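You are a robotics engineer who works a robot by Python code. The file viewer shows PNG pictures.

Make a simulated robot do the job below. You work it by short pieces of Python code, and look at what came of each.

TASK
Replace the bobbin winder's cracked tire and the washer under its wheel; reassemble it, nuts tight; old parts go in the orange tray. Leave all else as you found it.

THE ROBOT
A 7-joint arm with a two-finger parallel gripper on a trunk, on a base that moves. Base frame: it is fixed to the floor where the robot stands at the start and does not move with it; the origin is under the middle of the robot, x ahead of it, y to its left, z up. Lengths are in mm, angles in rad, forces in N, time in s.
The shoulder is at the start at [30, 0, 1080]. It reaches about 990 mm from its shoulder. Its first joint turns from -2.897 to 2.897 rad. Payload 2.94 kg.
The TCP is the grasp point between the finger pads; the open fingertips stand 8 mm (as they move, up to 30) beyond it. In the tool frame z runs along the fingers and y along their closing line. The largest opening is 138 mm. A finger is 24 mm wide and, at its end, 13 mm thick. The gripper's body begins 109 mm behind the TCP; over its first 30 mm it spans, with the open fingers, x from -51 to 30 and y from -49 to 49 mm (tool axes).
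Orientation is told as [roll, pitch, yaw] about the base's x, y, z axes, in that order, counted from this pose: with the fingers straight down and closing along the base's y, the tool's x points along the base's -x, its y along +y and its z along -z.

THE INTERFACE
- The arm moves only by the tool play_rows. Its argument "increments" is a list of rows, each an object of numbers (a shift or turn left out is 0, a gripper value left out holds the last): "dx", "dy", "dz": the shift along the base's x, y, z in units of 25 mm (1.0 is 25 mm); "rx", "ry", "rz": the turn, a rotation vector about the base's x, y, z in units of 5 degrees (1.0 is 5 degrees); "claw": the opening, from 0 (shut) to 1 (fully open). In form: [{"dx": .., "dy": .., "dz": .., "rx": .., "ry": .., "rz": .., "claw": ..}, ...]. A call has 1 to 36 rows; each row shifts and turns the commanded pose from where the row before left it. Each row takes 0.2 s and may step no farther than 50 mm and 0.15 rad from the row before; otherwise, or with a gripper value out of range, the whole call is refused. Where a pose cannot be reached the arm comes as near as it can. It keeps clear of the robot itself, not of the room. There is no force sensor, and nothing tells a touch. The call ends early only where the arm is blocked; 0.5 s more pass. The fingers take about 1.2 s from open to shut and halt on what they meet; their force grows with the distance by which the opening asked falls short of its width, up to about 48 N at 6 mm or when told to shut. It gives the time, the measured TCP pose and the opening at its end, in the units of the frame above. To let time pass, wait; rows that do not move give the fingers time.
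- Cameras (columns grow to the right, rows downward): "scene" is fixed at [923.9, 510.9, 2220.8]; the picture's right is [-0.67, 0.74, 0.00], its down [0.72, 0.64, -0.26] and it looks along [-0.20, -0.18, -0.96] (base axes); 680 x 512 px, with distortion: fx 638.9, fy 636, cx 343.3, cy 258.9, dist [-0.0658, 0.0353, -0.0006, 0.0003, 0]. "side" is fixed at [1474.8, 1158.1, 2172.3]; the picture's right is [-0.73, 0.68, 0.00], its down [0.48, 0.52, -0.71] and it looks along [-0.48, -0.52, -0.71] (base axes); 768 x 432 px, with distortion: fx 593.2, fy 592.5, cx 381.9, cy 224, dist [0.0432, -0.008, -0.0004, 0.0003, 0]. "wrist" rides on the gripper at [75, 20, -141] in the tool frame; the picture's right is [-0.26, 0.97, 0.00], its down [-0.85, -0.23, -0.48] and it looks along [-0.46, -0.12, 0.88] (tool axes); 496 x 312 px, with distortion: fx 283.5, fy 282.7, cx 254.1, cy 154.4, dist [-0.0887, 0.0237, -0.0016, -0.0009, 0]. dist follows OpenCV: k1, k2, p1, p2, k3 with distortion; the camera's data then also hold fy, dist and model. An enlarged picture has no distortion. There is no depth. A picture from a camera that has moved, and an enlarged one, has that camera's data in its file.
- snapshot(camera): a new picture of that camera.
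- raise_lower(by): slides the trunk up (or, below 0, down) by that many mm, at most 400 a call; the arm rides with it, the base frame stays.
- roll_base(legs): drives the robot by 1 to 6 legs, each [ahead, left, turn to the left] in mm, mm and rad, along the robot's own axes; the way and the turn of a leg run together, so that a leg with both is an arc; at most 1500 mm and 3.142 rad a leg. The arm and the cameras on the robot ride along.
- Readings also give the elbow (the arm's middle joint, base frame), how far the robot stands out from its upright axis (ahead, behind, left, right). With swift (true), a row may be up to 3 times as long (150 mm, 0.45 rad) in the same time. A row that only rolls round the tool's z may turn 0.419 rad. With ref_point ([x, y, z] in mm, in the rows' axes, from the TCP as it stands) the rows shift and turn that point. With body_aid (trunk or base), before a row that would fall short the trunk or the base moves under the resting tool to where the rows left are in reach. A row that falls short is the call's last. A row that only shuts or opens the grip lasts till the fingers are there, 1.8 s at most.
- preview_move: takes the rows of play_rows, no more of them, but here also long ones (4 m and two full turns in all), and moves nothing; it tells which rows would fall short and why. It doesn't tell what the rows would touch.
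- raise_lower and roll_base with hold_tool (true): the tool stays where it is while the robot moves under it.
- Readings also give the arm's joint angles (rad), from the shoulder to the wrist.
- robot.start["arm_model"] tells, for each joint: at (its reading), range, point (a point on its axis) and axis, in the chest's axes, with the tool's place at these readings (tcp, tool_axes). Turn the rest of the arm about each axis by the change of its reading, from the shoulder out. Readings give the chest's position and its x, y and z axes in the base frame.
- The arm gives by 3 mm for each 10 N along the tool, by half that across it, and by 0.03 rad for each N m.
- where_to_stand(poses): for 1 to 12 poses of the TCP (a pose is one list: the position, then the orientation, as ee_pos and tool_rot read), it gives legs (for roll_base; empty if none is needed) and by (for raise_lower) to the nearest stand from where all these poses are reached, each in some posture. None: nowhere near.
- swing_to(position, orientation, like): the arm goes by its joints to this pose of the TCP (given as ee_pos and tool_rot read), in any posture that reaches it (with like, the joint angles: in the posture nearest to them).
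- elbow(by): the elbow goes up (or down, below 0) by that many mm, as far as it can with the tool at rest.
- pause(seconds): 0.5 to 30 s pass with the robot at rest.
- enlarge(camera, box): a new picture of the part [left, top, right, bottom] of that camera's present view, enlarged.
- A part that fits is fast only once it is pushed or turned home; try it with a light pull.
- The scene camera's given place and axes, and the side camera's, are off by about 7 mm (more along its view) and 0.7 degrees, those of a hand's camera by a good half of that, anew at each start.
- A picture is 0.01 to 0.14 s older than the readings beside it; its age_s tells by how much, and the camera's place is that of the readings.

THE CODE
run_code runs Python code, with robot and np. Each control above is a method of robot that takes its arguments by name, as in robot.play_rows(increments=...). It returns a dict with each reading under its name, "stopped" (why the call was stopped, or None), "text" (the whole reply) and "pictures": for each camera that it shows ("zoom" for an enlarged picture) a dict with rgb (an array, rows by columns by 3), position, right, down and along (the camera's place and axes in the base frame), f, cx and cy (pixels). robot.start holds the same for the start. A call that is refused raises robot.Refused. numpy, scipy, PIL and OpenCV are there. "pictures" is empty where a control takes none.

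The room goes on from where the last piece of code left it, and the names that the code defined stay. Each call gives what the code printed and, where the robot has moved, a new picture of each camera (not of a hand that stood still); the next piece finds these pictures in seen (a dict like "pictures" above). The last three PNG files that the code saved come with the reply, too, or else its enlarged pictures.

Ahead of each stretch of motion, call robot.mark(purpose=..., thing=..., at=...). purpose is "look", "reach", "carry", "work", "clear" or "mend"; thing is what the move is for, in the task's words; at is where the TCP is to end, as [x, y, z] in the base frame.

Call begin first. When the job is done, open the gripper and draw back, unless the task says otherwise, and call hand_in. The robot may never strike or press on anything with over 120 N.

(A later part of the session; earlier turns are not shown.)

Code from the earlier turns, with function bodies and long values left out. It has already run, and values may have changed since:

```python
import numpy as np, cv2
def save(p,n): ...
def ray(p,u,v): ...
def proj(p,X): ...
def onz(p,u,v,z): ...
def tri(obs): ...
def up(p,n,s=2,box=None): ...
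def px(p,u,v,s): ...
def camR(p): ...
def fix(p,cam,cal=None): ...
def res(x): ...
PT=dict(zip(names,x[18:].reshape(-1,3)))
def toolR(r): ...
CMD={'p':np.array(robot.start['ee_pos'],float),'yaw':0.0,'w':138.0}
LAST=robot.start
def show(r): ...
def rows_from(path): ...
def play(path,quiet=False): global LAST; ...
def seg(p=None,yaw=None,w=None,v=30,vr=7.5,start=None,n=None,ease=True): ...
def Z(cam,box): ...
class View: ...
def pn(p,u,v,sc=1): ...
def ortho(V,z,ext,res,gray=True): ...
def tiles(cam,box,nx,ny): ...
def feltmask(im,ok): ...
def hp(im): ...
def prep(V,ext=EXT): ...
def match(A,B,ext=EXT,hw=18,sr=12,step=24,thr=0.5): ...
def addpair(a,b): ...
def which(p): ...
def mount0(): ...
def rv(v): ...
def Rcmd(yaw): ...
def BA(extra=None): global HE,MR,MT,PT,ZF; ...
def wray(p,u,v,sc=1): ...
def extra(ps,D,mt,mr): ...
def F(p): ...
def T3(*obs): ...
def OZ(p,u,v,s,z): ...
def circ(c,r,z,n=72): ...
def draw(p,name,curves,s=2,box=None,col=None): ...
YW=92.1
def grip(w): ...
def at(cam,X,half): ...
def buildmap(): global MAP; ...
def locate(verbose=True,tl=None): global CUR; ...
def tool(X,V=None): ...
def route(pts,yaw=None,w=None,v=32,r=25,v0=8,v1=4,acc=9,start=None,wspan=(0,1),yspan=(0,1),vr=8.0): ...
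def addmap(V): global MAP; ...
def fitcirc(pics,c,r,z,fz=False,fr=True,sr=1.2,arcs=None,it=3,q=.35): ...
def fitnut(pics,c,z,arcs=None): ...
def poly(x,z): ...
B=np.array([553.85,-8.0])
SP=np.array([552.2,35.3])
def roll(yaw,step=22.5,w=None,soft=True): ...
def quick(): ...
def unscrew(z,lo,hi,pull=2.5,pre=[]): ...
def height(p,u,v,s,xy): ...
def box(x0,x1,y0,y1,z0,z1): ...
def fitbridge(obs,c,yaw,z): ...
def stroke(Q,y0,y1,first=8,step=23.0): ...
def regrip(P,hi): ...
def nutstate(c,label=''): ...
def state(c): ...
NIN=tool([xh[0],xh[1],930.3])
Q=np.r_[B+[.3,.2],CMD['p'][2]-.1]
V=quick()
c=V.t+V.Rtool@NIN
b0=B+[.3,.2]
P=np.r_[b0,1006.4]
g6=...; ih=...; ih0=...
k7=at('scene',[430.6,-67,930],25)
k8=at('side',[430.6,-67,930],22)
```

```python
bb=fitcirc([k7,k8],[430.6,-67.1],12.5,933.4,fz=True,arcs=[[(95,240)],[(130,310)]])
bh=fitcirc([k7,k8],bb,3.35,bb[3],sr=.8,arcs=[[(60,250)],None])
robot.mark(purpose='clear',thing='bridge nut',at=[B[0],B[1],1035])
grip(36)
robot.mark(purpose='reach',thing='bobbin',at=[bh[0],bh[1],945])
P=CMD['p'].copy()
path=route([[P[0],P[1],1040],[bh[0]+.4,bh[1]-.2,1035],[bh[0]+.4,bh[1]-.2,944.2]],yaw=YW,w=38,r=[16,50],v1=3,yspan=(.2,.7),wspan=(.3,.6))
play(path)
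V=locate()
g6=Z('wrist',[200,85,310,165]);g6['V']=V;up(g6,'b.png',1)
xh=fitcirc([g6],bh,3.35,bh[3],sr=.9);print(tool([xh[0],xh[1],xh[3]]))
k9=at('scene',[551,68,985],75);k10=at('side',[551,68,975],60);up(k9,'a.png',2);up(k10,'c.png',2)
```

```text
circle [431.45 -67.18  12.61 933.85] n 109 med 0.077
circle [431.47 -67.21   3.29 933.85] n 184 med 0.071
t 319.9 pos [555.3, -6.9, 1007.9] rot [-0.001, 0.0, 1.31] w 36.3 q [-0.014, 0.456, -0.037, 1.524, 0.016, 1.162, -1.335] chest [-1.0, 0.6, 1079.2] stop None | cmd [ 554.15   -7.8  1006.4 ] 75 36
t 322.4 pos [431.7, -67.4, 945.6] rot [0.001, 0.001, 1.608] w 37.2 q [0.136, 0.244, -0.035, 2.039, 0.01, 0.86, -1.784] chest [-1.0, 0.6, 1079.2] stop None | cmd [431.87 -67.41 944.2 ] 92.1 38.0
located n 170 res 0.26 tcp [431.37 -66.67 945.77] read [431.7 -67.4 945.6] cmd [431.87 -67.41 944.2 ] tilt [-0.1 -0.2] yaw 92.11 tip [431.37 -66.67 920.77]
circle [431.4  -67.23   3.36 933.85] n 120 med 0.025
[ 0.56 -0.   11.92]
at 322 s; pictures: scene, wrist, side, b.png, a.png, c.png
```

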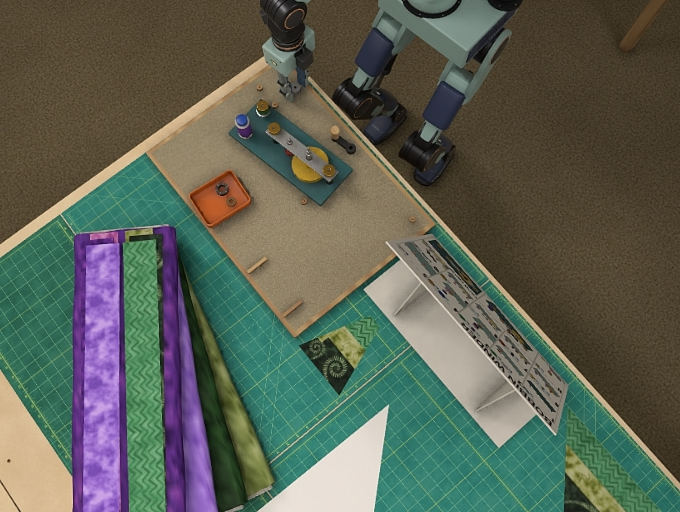

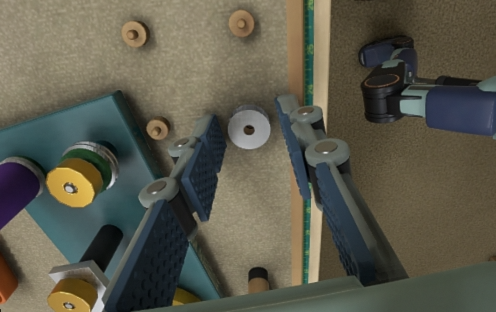

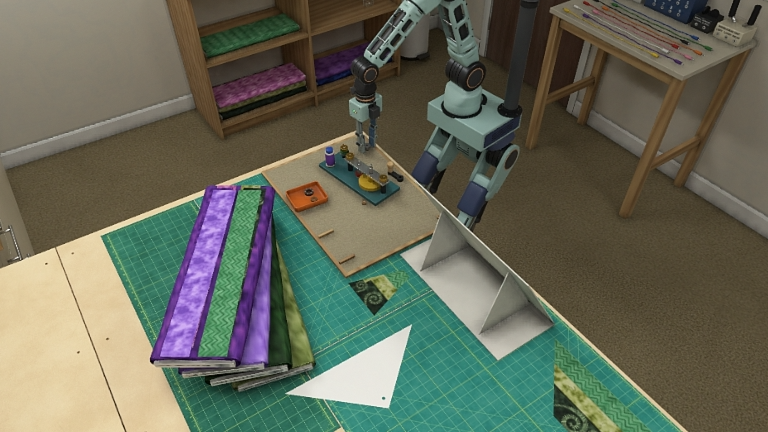

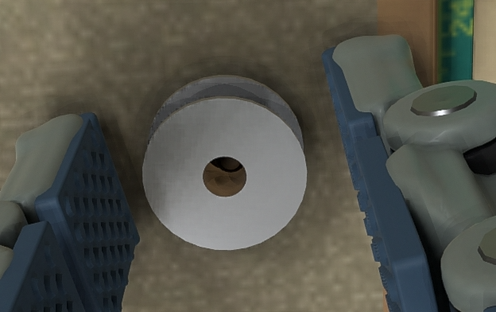

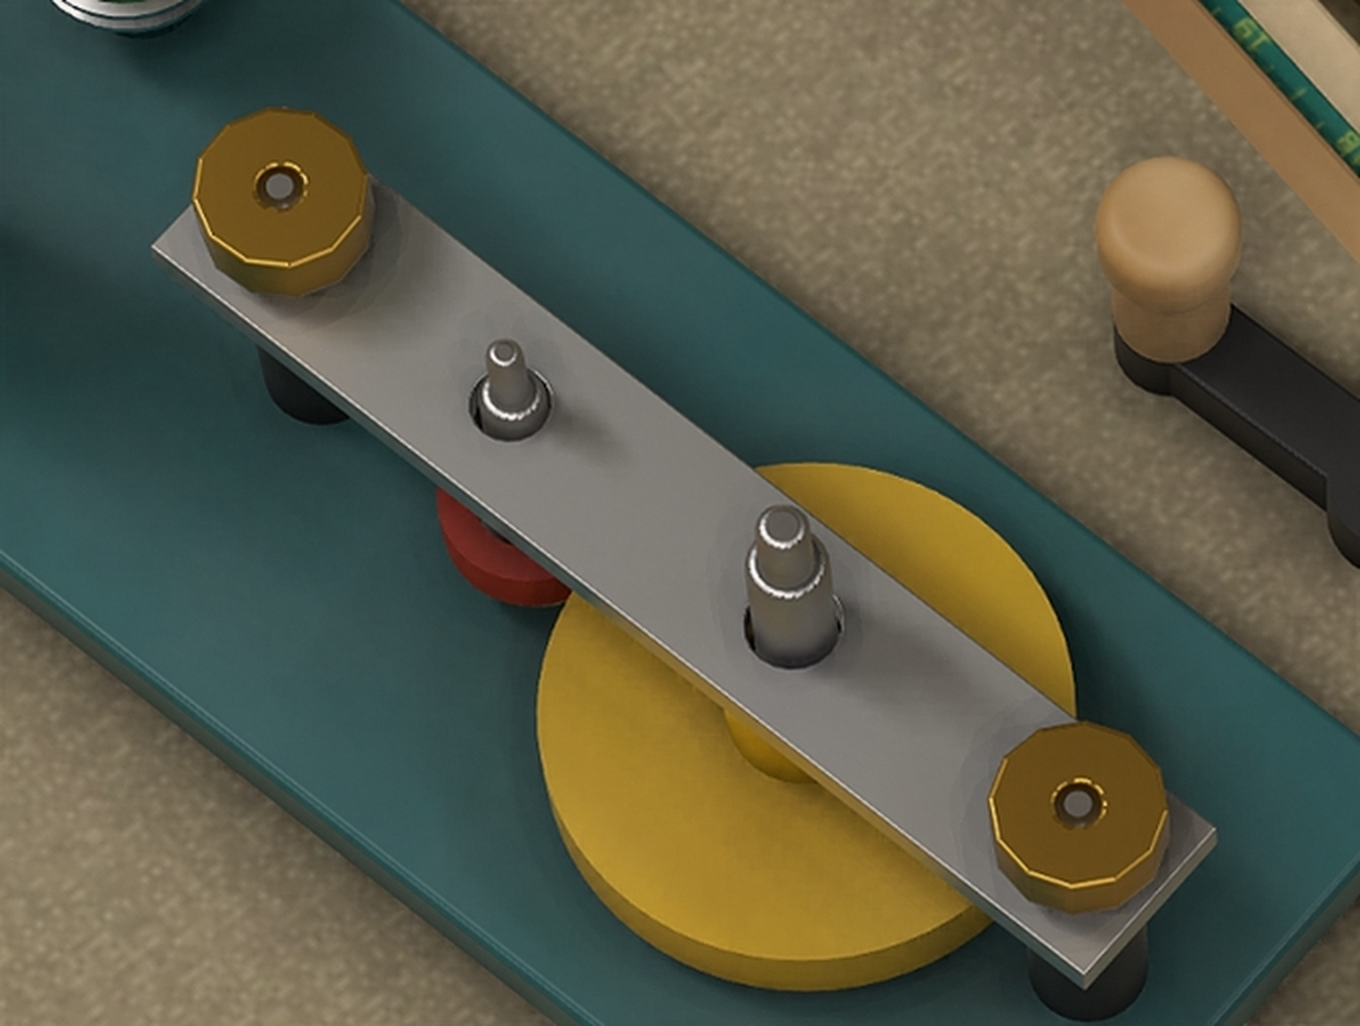

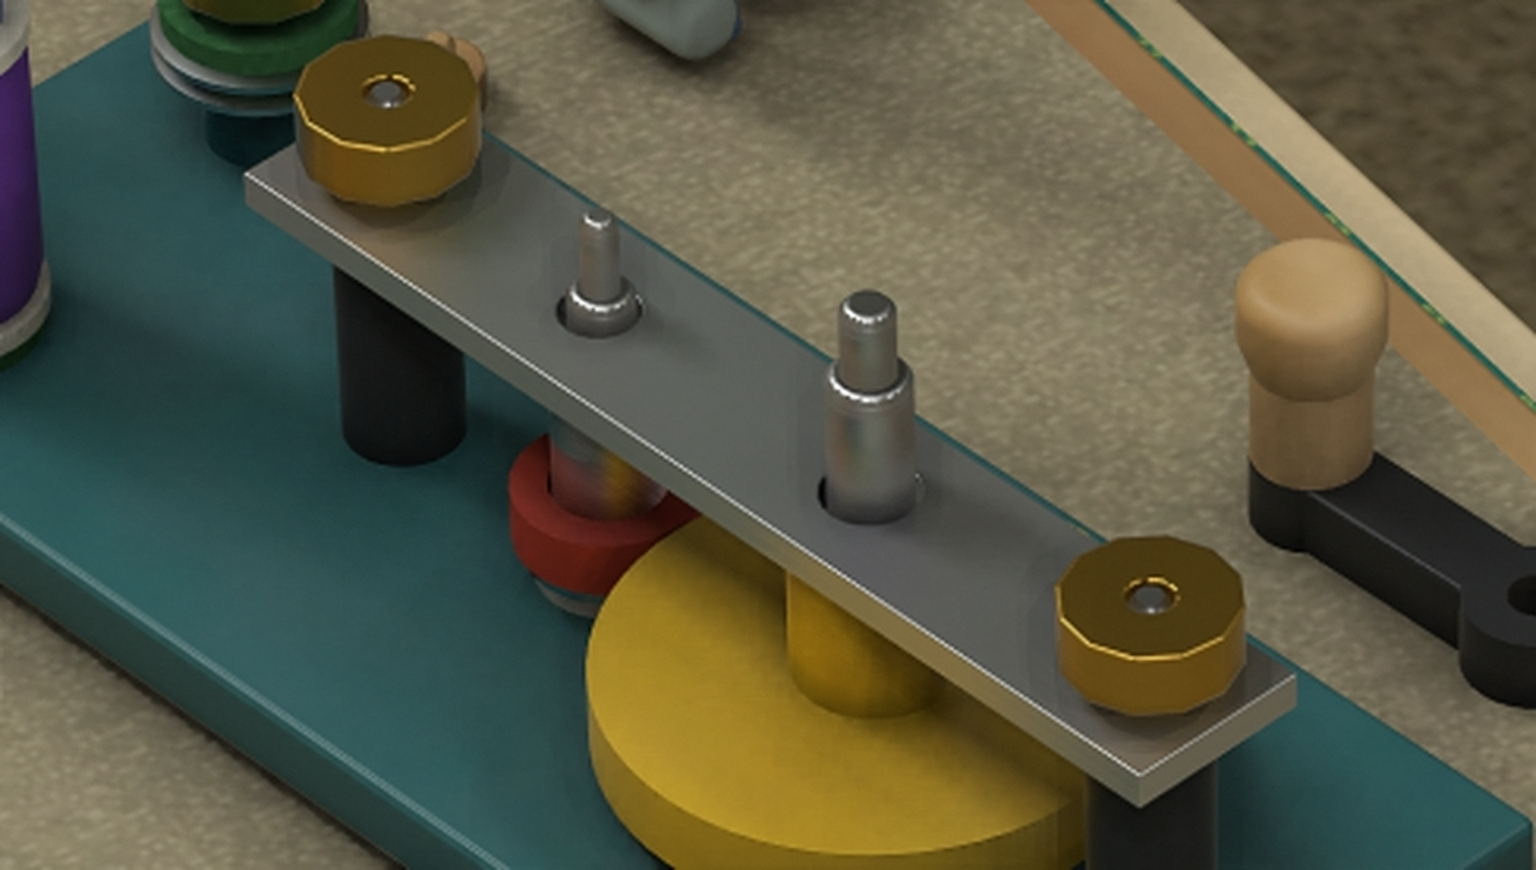

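```python
sp=T3((k9,505,350,2),(k10,596,215,2));sh=T3((k9,782,523,2),(k10,868,304,2));print(sp,sh)
grip(0)
V=quick()
g6=Z('wrist',[200,85,310,165]);g6['V']=V
xh=fitcirc([g6],xh,3.35,933.85,sr=.9);BIN=tool([xh[0],xh[1],xh[3]]);print(BIN)
off=Rcmd(YW)@BIN;t0=np.array([552.3+.3-off[0],35.25-off[1]])
robot.mark(purpose='carry',thing='bobbin',at=[t0[0],t0[1],1005.5])
P=CMD['p'].copy()
play(route([[P[0],P[1],1036],[t0[0],t0[1],1036],[t0[0],t0[1],1020.5]],r=[50,10],v0=4,v1=3))
V=locate()
g5=at('side',[SP[0],SP[1],1000],25);up(g5,'a.png',1)
g6=Z('wrist',[210,85,300,165]);g6['V']=V;up(g6,'b.png',1)
c=V.t+V.Rtool@BIN;print(c)
xh=fitcirc([g5,g6],c,3.35,c[2],fz=True,sr=.8,arcs=[[(60,240)],None]);print(tool([xh[0],xh[1],xh[3]]))
```

```text
(array([552.16,  35.31, 995.45]), array([0.18, 0.18])) (array([ 550.08,   89.29, 1011.24]), array([0.08, 0.08]))
t 323.2 pos [431.7, -67.3, 945.8] rot [0.001, 0.001, 1.608] w 25.2 q [0.134, 0.244, -0.035, 2.039, 0.01, 0.859, -1.784] chest [-1.0, 0.6, 1079.2] stop None | cmd [431.87 -67.41 944.2 ] 92.1 0
located n 157 res 0.31 tcp [431.28 -66.5  945.98] read [431.7 -67.3 945.8] cmd [431.87 -67.41 944.2 ] tilt [-1.2  0.2] yaw 92.11 tip [431.31 -66.51 920.98]
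circle [431.31 -67.18   3.36 933.85] n 120 med 0.025
[6.700e-01 1.000e-02 1.213e+01]
t 326.1 pos [552.6, 35.1, 1022.3] rot [0.001, 0.001, 1.608] w 25.2 q [-0.065, 0.447, 0.005, 1.499, -0.002, 1.197, -1.538] chest [-1.0, 0.6, 1080.1] stop None | cmd [ 552.59   35.92 1020.5 ] 92.1 0.0
located n 568 res 0.25 tcp [ 552.35   36.47 1022.16] read [ 552.6   35.1 1022.3] cmd [ 552.59   35.92 1020.5 ] tilt [-0.5 -0. ] yaw 92.11 tip [552.36  36.47 997.16]
[ 552.37005764   35.79992419 1010.03418045]
circle [ 552.4    35.74    3.35 1010.1 ] n 175 med 0.046
[ 0.73 -0.02 12.06]
at 326 s; pictures: scene, wrist, side, a.png, b.png
```

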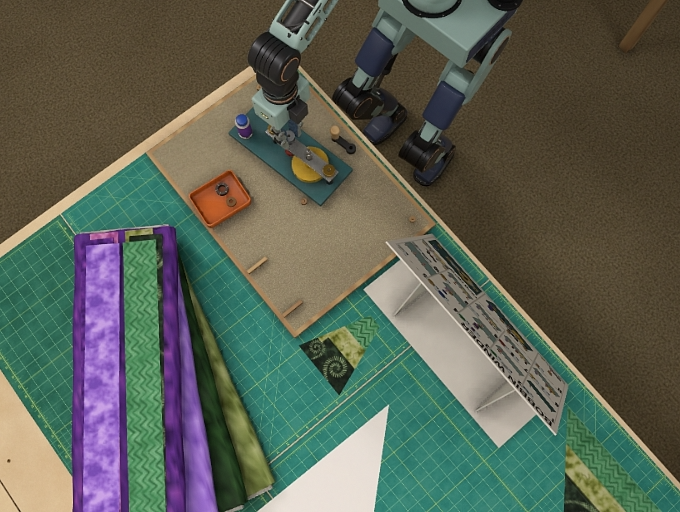

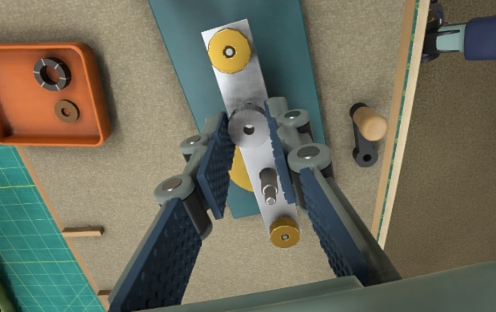

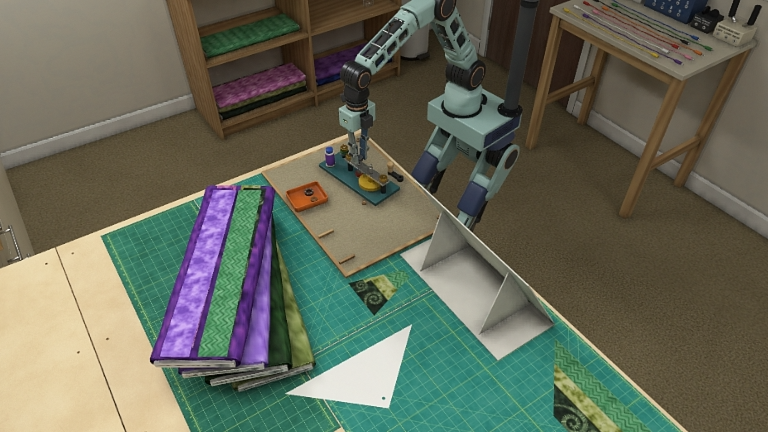

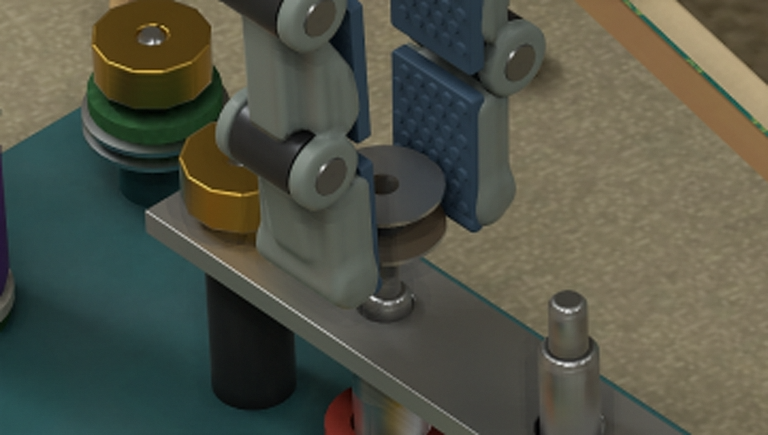

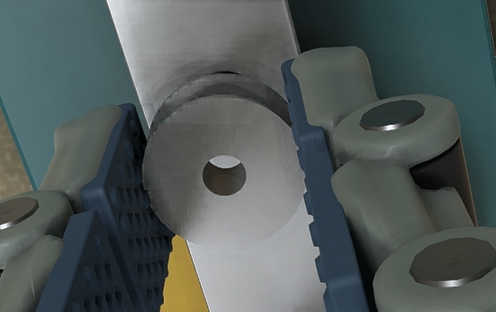

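```python
P=CMD['p']+[-.15,-.45,0]
play([(P+[0,0,dz],YW,0) for dz in(-1.5,-3,-5,-7,-9)])
V=quick();c=V.t+V.Rtool@BIN;print(c.round(2))
assert c[2]<1002
robot.mark(purpose='work',thing='bobbin',at=[P[0],P[1],1006])
play([(P+[0,0,dz],YW,0) for dz in(-12,-15,-17,-19)])
V=quick();c=V.t+V.Rtool@BIN;print(c.round(2))
g5=at('side',[SP[0],SP[1],990],25);up(g5,'a.png',1)
g6=Z('wrist',[210,85,300,165]);g6['V']=V;up(g6,'b.png',1)
xh=fitcirc([g5,g6],c,12.55,c[2],fz=True,sr=.8,arcs=[[(60,200)],[(235,305),(60,120)]]);print(tool([xh[0],xh[1],xh[3]]))
```

```text
t 327.3 pos [553.3, 34.7, 1012.5] rot [0.001, 0.001, 1.608] w 25.2 q [-0.063, 0.452, 0.005, 1.517, -0.002, 1.173, -1.538] chest [-1.0, 0.6, 1080.1] stop None | cmd [ 552.44   35.47 1011.5 ] 92.1 0
located n 560 res 0.31 tcp [ 551.97   35.57 1013.02] read [ 553.3   34.7 1012.5] cmd [ 552.44   35.47 1011.5 ] tilt [-0.7  0.1] yaw 92.12 tip [551.99  35.57 988.02]
[ 551.99   34.9  1000.89]
t 328.3 pos [553.8, 34.5, 1005.2] rot [-0.001, 0.001, 1.608] w 25.2 q [-0.063, 0.459, 0.007, 1.529, -0.002, 1.152, -1.538] chest [-1.5, 0.6, 1080.2] stop None | cmd [ 552.44   35.47 1001.5 ] 92.1 0
located n 533 res 0.31 tcp [ 552.08   35.66 1005.63] read [ 553.8   34.5 1005.2] cmd [ 552.44   35.47 1001.5 ] tilt [-3.2 -0.3] yaw 92.12 tip [552.16  35.67 980.63]
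[552.13  35.   993.5 ]
circle [552.41  35.1   12.83 993.02] n 78 med 0.108
[ 0.57 -0.27 12.6 ]
at 328 s; pictures: scene, wrist, side, a.png, b.png
```

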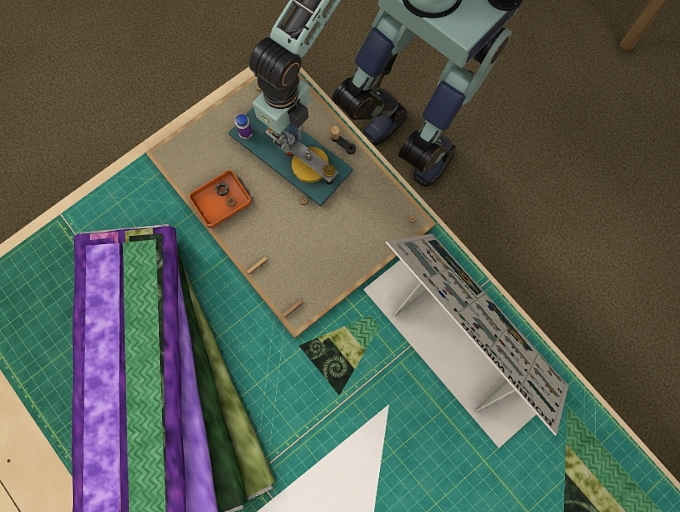

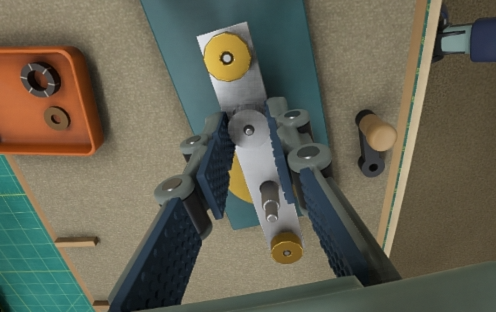

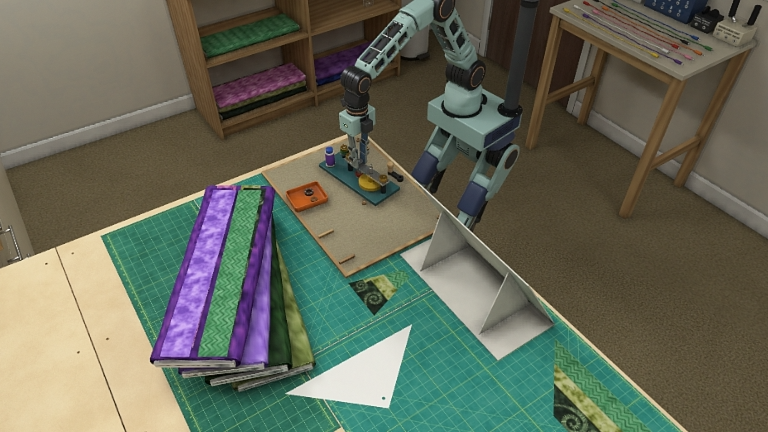

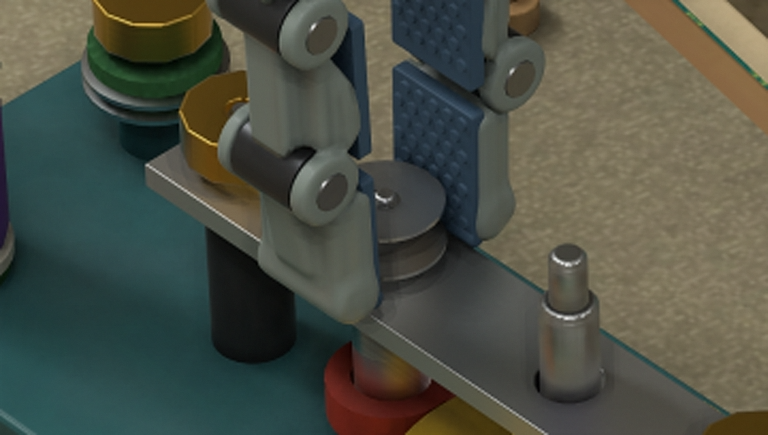

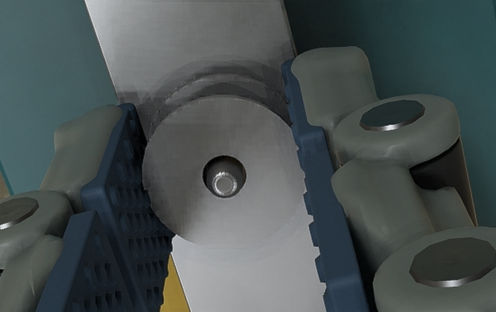

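```python
k7=at('scene',[458,105,930],45);k8=at('side',[458,105,935],35);up(k7,'a.png',2);up(k8,'c.png',2)
ch=fitcirc([k7,k8],[457.2,124.8],4.2,927.6,fz=True,sr=1.2)
robot.mark(purpose='clear',thing='bobbin',at=[552.4,35.5,1040])
Q=CMD['p']+[0,0,2.5]
play([(Q,YW,0),(Q,YW,37)])
robot.mark(purpose='reach',thing='crank',at=[ch[0],ch[1],943.6])
play(route([[Q[0],Q[1],1056],[ch[0]+.3,ch[1]+.2,1052],[ch[0]+.3,ch[1]+.2,942.6]],w=35,r=[18,42],v1=3))
V=locate()
g6=Z('wrist',[200,85,310,165]);g6['V']=V;up(g6,'b.png',1)
xh=fitcirc([g6],ch,ch[2],ch[3],sr=.9);print(tool([xh[0],xh[1],xh[3]]))
```

```text
circle [457.54 124.85   4.32 928.19] n 239 med 0.07
t 329.4 pos [553.7, 34.4, 1005.2] rot [-0.001, 0.001, 1.608] w 36.9 q [-0.063, 0.457, 0.007, 1.531, -0.002, 1.152, -1.538] chest [-1.0, 0.6, 1080.1] stop None | cmd [ 552.44   35.47 1004.  ] 92.1 37
t 332.2 pos [457.2, 125.9, 943.3] rot [-0.001, -0.001, 1.608] w 35.8 q [-0.215, 0.337, 0.084, 1.913, -0.033, 0.892, -1.293] chest [-1.1, 0.6, 1080.1] stop None | cmd [457.84 125.05 942.6 ] 92.1 35.0
located n 153 res 0.17 tcp [457.19 125.38 944.08] read [457.2 125.9 943.3] cmd [457.84 125.05 942.6 ] tilt [-2.5 -1.5] yaw 92.07 tip [457.25 125.42 919.08]
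circle [457.2  124.55   4.34 928.19] n 120 med 0.027
[ 0.86  0.06 15.89]
at 332 s; pictures: scene, wrist, side, a.png, c.png, b.png
```

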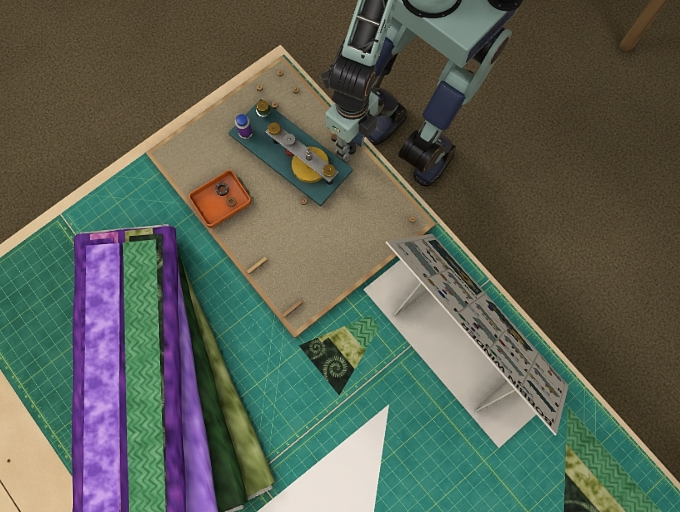

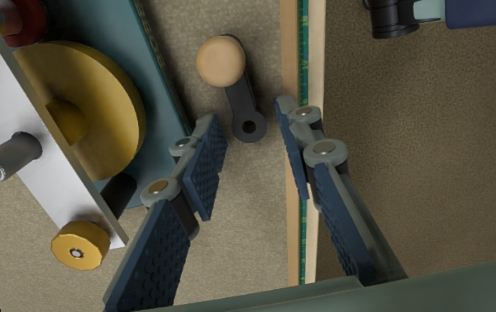

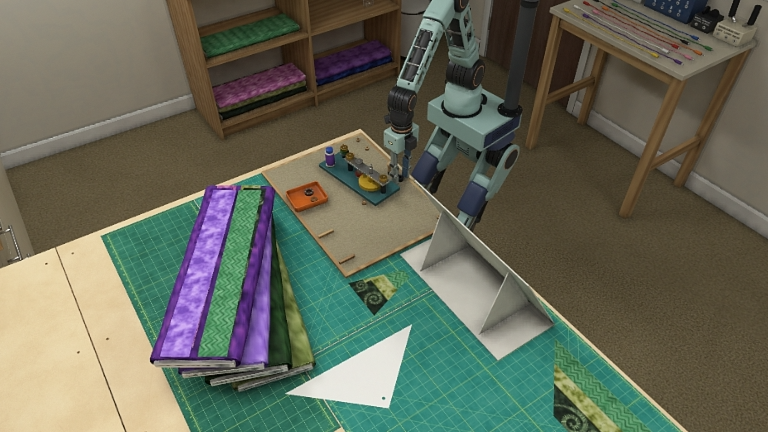

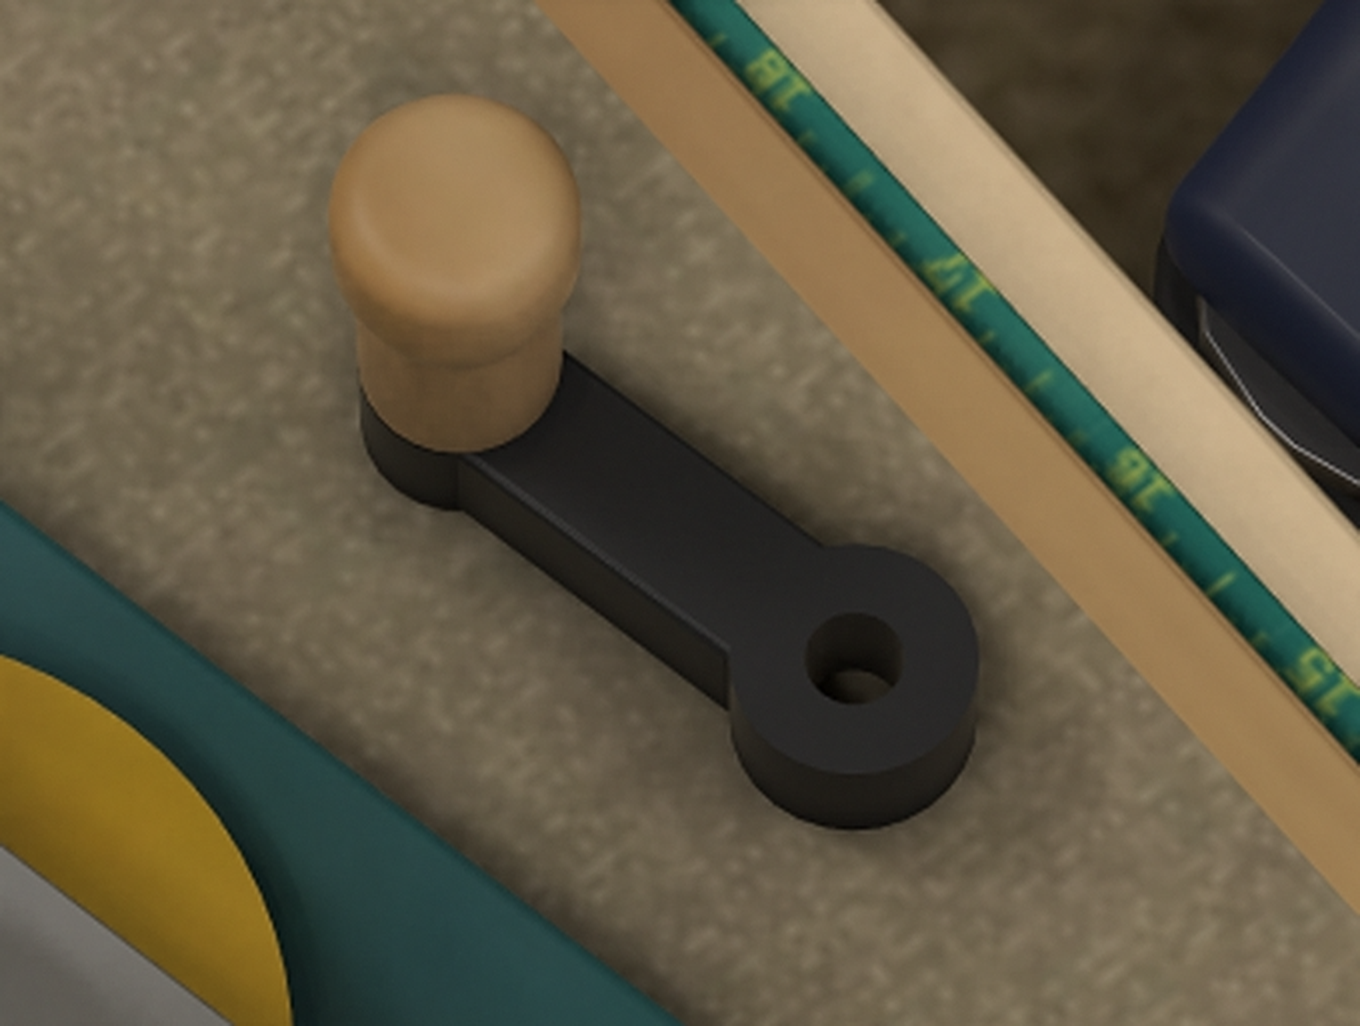

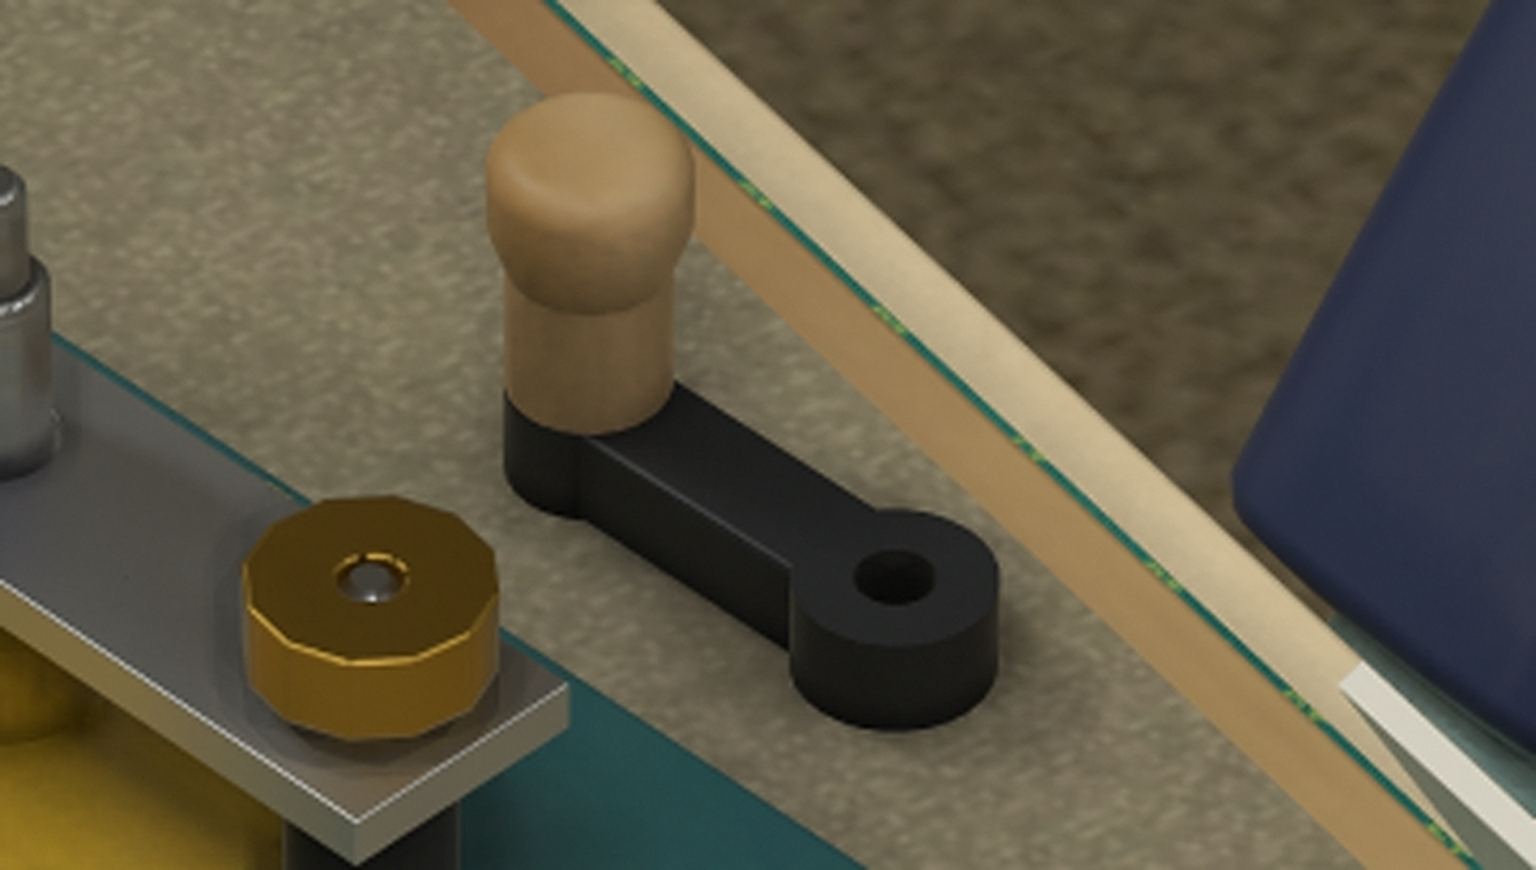

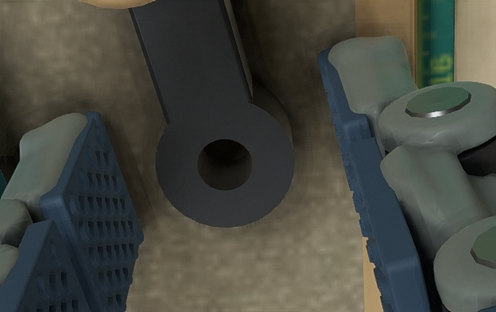

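```python
kn=T3((k7,455,203,2),(k8,590,152,2));print(kn[0]-np.array([ch[0],ch[1],ch[3]]),PT['knob']-PT['shaft'])
Q=CMD['p']+[0,-.6,-.6]
play([(Q,YW,30),(Q,YW,0)])
V=quick()
g6=Z('wrist',[200,85,310,165]);g6['V']=V
xh=fitcirc([g6],xh,4.33,928.19,sr=.9);CIN=tool([xh[0],xh[1],xh[3]]);print(CIN)
SHF=np.array([550.2,89.35])
off=Rcmd(YW)@CIN;t0=SHF+[.3,0]-off[:2]
robot.mark(purpose='carry',thing='crank',at=[t0[0],t0[1],1027])
play(route([[Q[0],Q[1],1055],[t0[0],t0[1],1055],[t0[0],t0[1],1041]],r=[45,10],v0=4,v1=3))
V=locate()
g5=at('side',[SHF[0],SHF[1]-10,1015],28);up(g5,'a.png',2)
g6=Z('wrist',[210,85,300,165]);g6['V']=V;up(g6,'b.png',1)
c=V.t+V.Rtool@CIN;print(c)
xh=fitcirc([g5,g6],c,4.33,c[2],fz=True,sr=.8,arcs=[[(70,230)],None]);print(tool([xh[0],xh[1],xh[3]]))
```

```text
[  2.15524559 -44.40079414  31.16998371] [  1.54580206 -45.03785673  29.72234173]
t 333.4 pos [458.2, 124.8, 943.1] rot [-0.001, -0.001, 1.606] w 21.9 q [-0.213, 0.339, 0.082, 1.911, -0.033, 0.892, -1.295] chest [-1.0, 0.6, 1080.1] stop None | cmd [457.84 124.45 942.  ] 92.1 0
located n 149 res 0.2 tcp [457.87 124.46 944.08] read [458.2 124.8 943.1] cmd [457.84 124.45 942.  ] tilt [-2.8 -1.3] yaw 92.05 tip [457.94 124.49 919.08]
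circle [457.87 124.13   4.34 928.19] n 110 med 0.026
[ 0.34  0.06 15.89]
t 336.0 pos [551.8, 89.5, 1042.0] rot [-0.004, -0.003, 1.608] w 21.9 q [-0.122, 0.442, 0.065, 1.447, -0.028, 1.251, -1.417] chest [-1.0, 0.6, 1080.1] stop None | cmd [ 550.55   89.69 1041.  ] 92.1 0.0
located n 737 res 0.29 tcp [ 550.37   89.27 1042.67] read [ 551.8   89.5 1042. ] cmd [ 550.55   89.69 1041.  ] tilt [-3.3 -2. ] yaw 92.07 tip [ 550.45   89.32 1017.67]
[ 550.37009184   88.96032244 1026.78144188]
circle [ 550.42   88.94    4.32 1026.78] n 163 med 0.052
[3.600e-01 1.000e-02 1.589e+01]
at 336 s; pictures: scene, wrist, side, a.png, b.png
```

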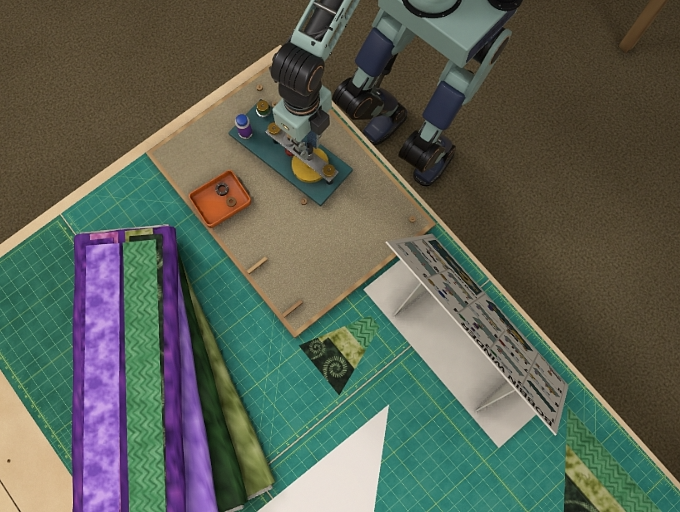

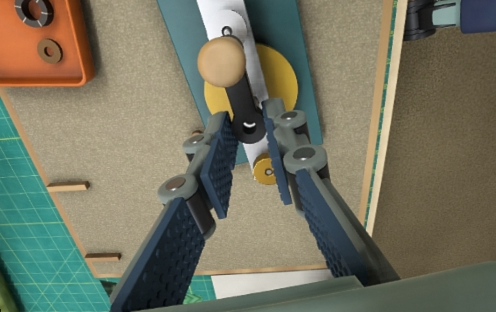

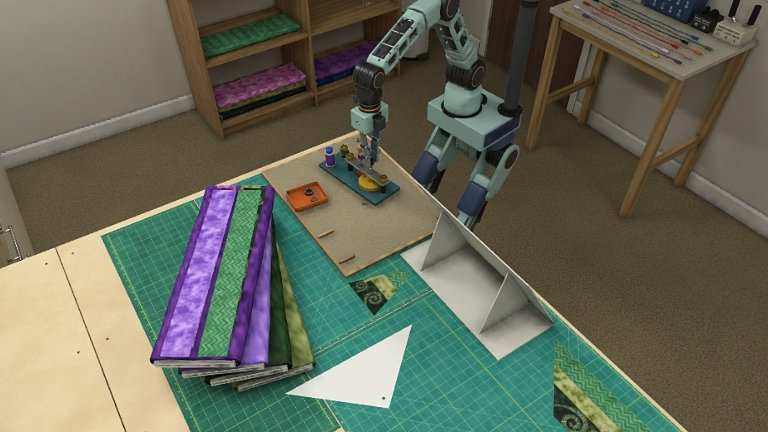

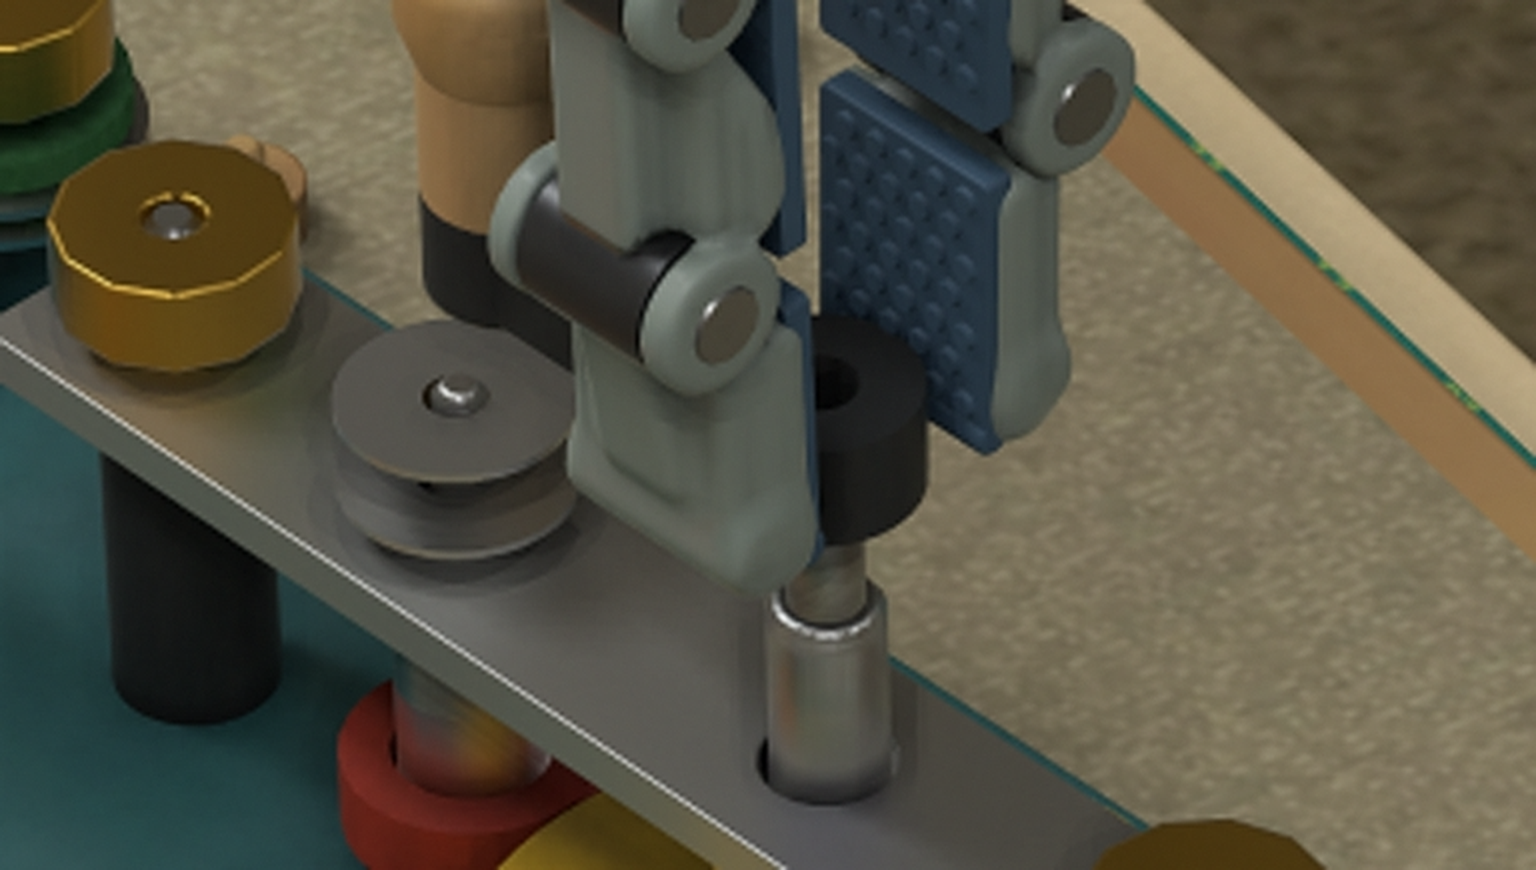

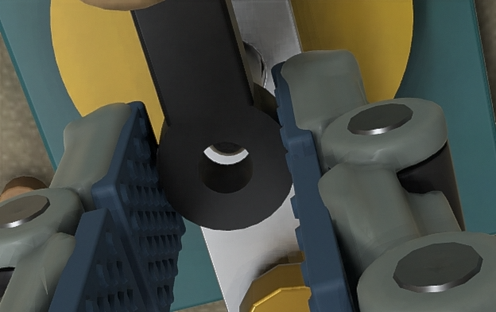

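```python
V=quick()
p=Z('wrist',[0,0,496,312]);p['V']=V
up(p,'a.png',1.5)
q=at('side',[550,70,1000],70);up(q,'b.png',1.2)
print(LAST['ee_pos'],LAST['gripper_width'])
```

```text
located n 736 res 0.35 tcp [ 550.29   89.34 1042.73] read [ 551.8   89.5 1042. ] cmd [ 550.55   89.69 1041.  ] tilt [-3.5 -1.7] yaw 92.07 tip [ 550.37   89.38 1017.73]
[551.8, 89.5, 1042.0] 21.9
at 336 s; pictures: a.png, b.png
```

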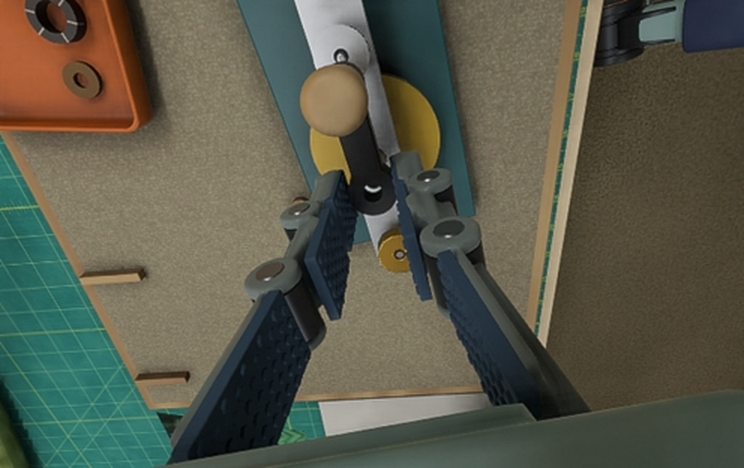

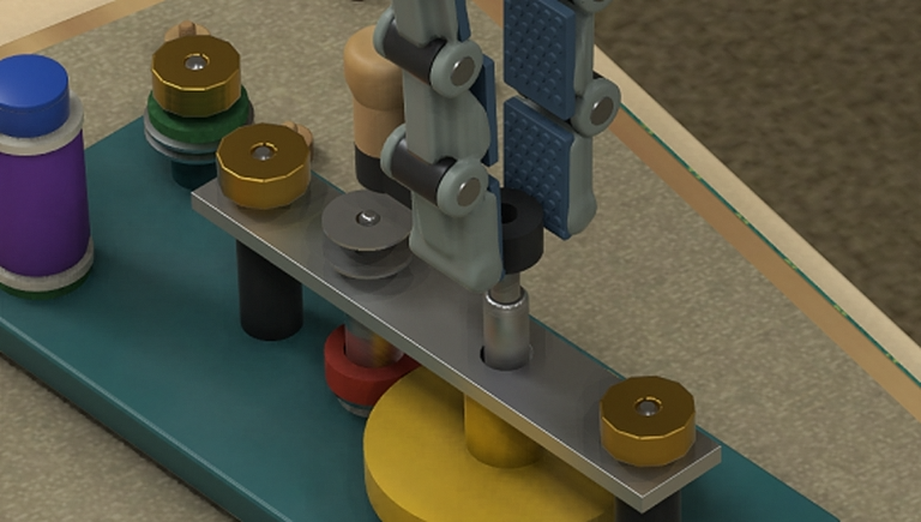

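```python
robot.mark(purpose='carry',thing='crank',at=[550.4,90.05,1026])
xy=np.array([550.38,90.05])
play([(np.r_[xy,z],YW,0) for z in (1040,1038,1036,1034.3,1033)])
V=quick()
p=Z('wrist',[190,60,310,170]);p['V']=V
up(p,'a.png',1.5)
q=at('side',[550,80,1005],40);up(q,'b.png',1.2)
```

```text
t 337.2 pos [550.3, 90.4, 1034.5] rot [-0.002, -0.003, 1.606] w 21.9 q [-0.124, 0.445, 0.066, 1.464, -0.028, 1.23, -1.415] chest [-1.0, 0.6, 1080.1] stop None | cmd [ 550.38   90.05 1033.  ] 92.1 0
located n 744 res 0.34 tcp [ 549.5    90.08 1034.74] read [ 550.3   90.4 1034.5] cmd [ 550.38   90.05 1033.  ] tilt [-2.7 -1.7] yaw 92.07 tip [ 549.56   90.13 1009.74]
at 337 s; pictures: scene, wrist, side, a.png, b.png
```

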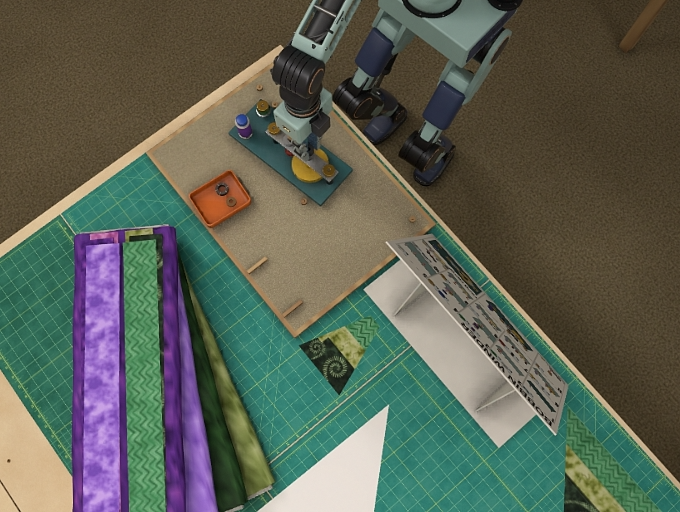

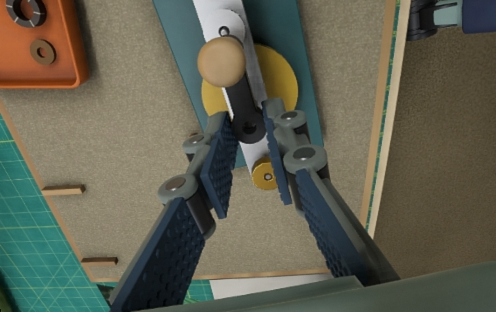

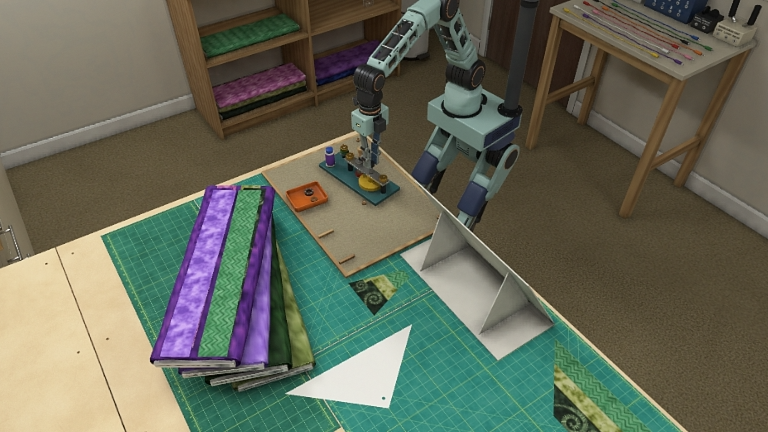

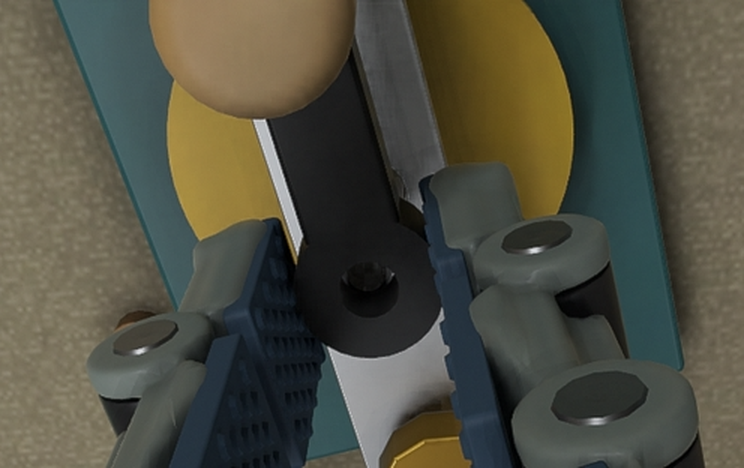

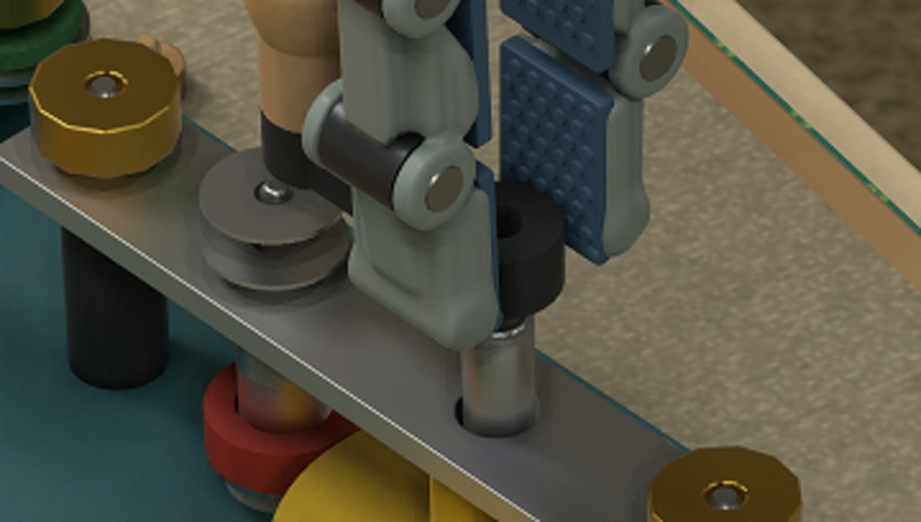

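```python
robot.mark(purpose='work',thing='crank',at=[550.6,90.0,1021])
xy=np.array([550.6,90.0])
play([(np.r_[xy,z],YW,0) for z in (1030.5,1028,1026,1024.5,1023,1021.5,1020.7)])
V=quick()
p=Z('wrist',[190,60,310,170]);p['V']=V
up(p,'a.png',1.5)
q=at('side',[550,80,1005],40);up(q,'b.png',1.2)
```

```text
t 338.7 pos [550.2, 90.0, 1027.2] rot [-0.006, -0.003, 1.606] w 21.9 q [-0.122, 0.452, 0.066, 1.477, -0.03, 1.21, -1.414] chest [-1.5, -0.2, 1079.1] stop None | cmd [ 550.6   90.  1020.7] 92.1 0
located n 743 res 0.34 tcp [ 549.97   89.98 1027.59] read [ 550.2   90.  1027.2] cmd [ 550.6   90.  1020.7] tilt [-6.2 -1.8] yaw 92.06 tip [ 550.12   90.03 1002.59]
at 339 s; pictures: scene, wrist, side, a.png, b.png
```

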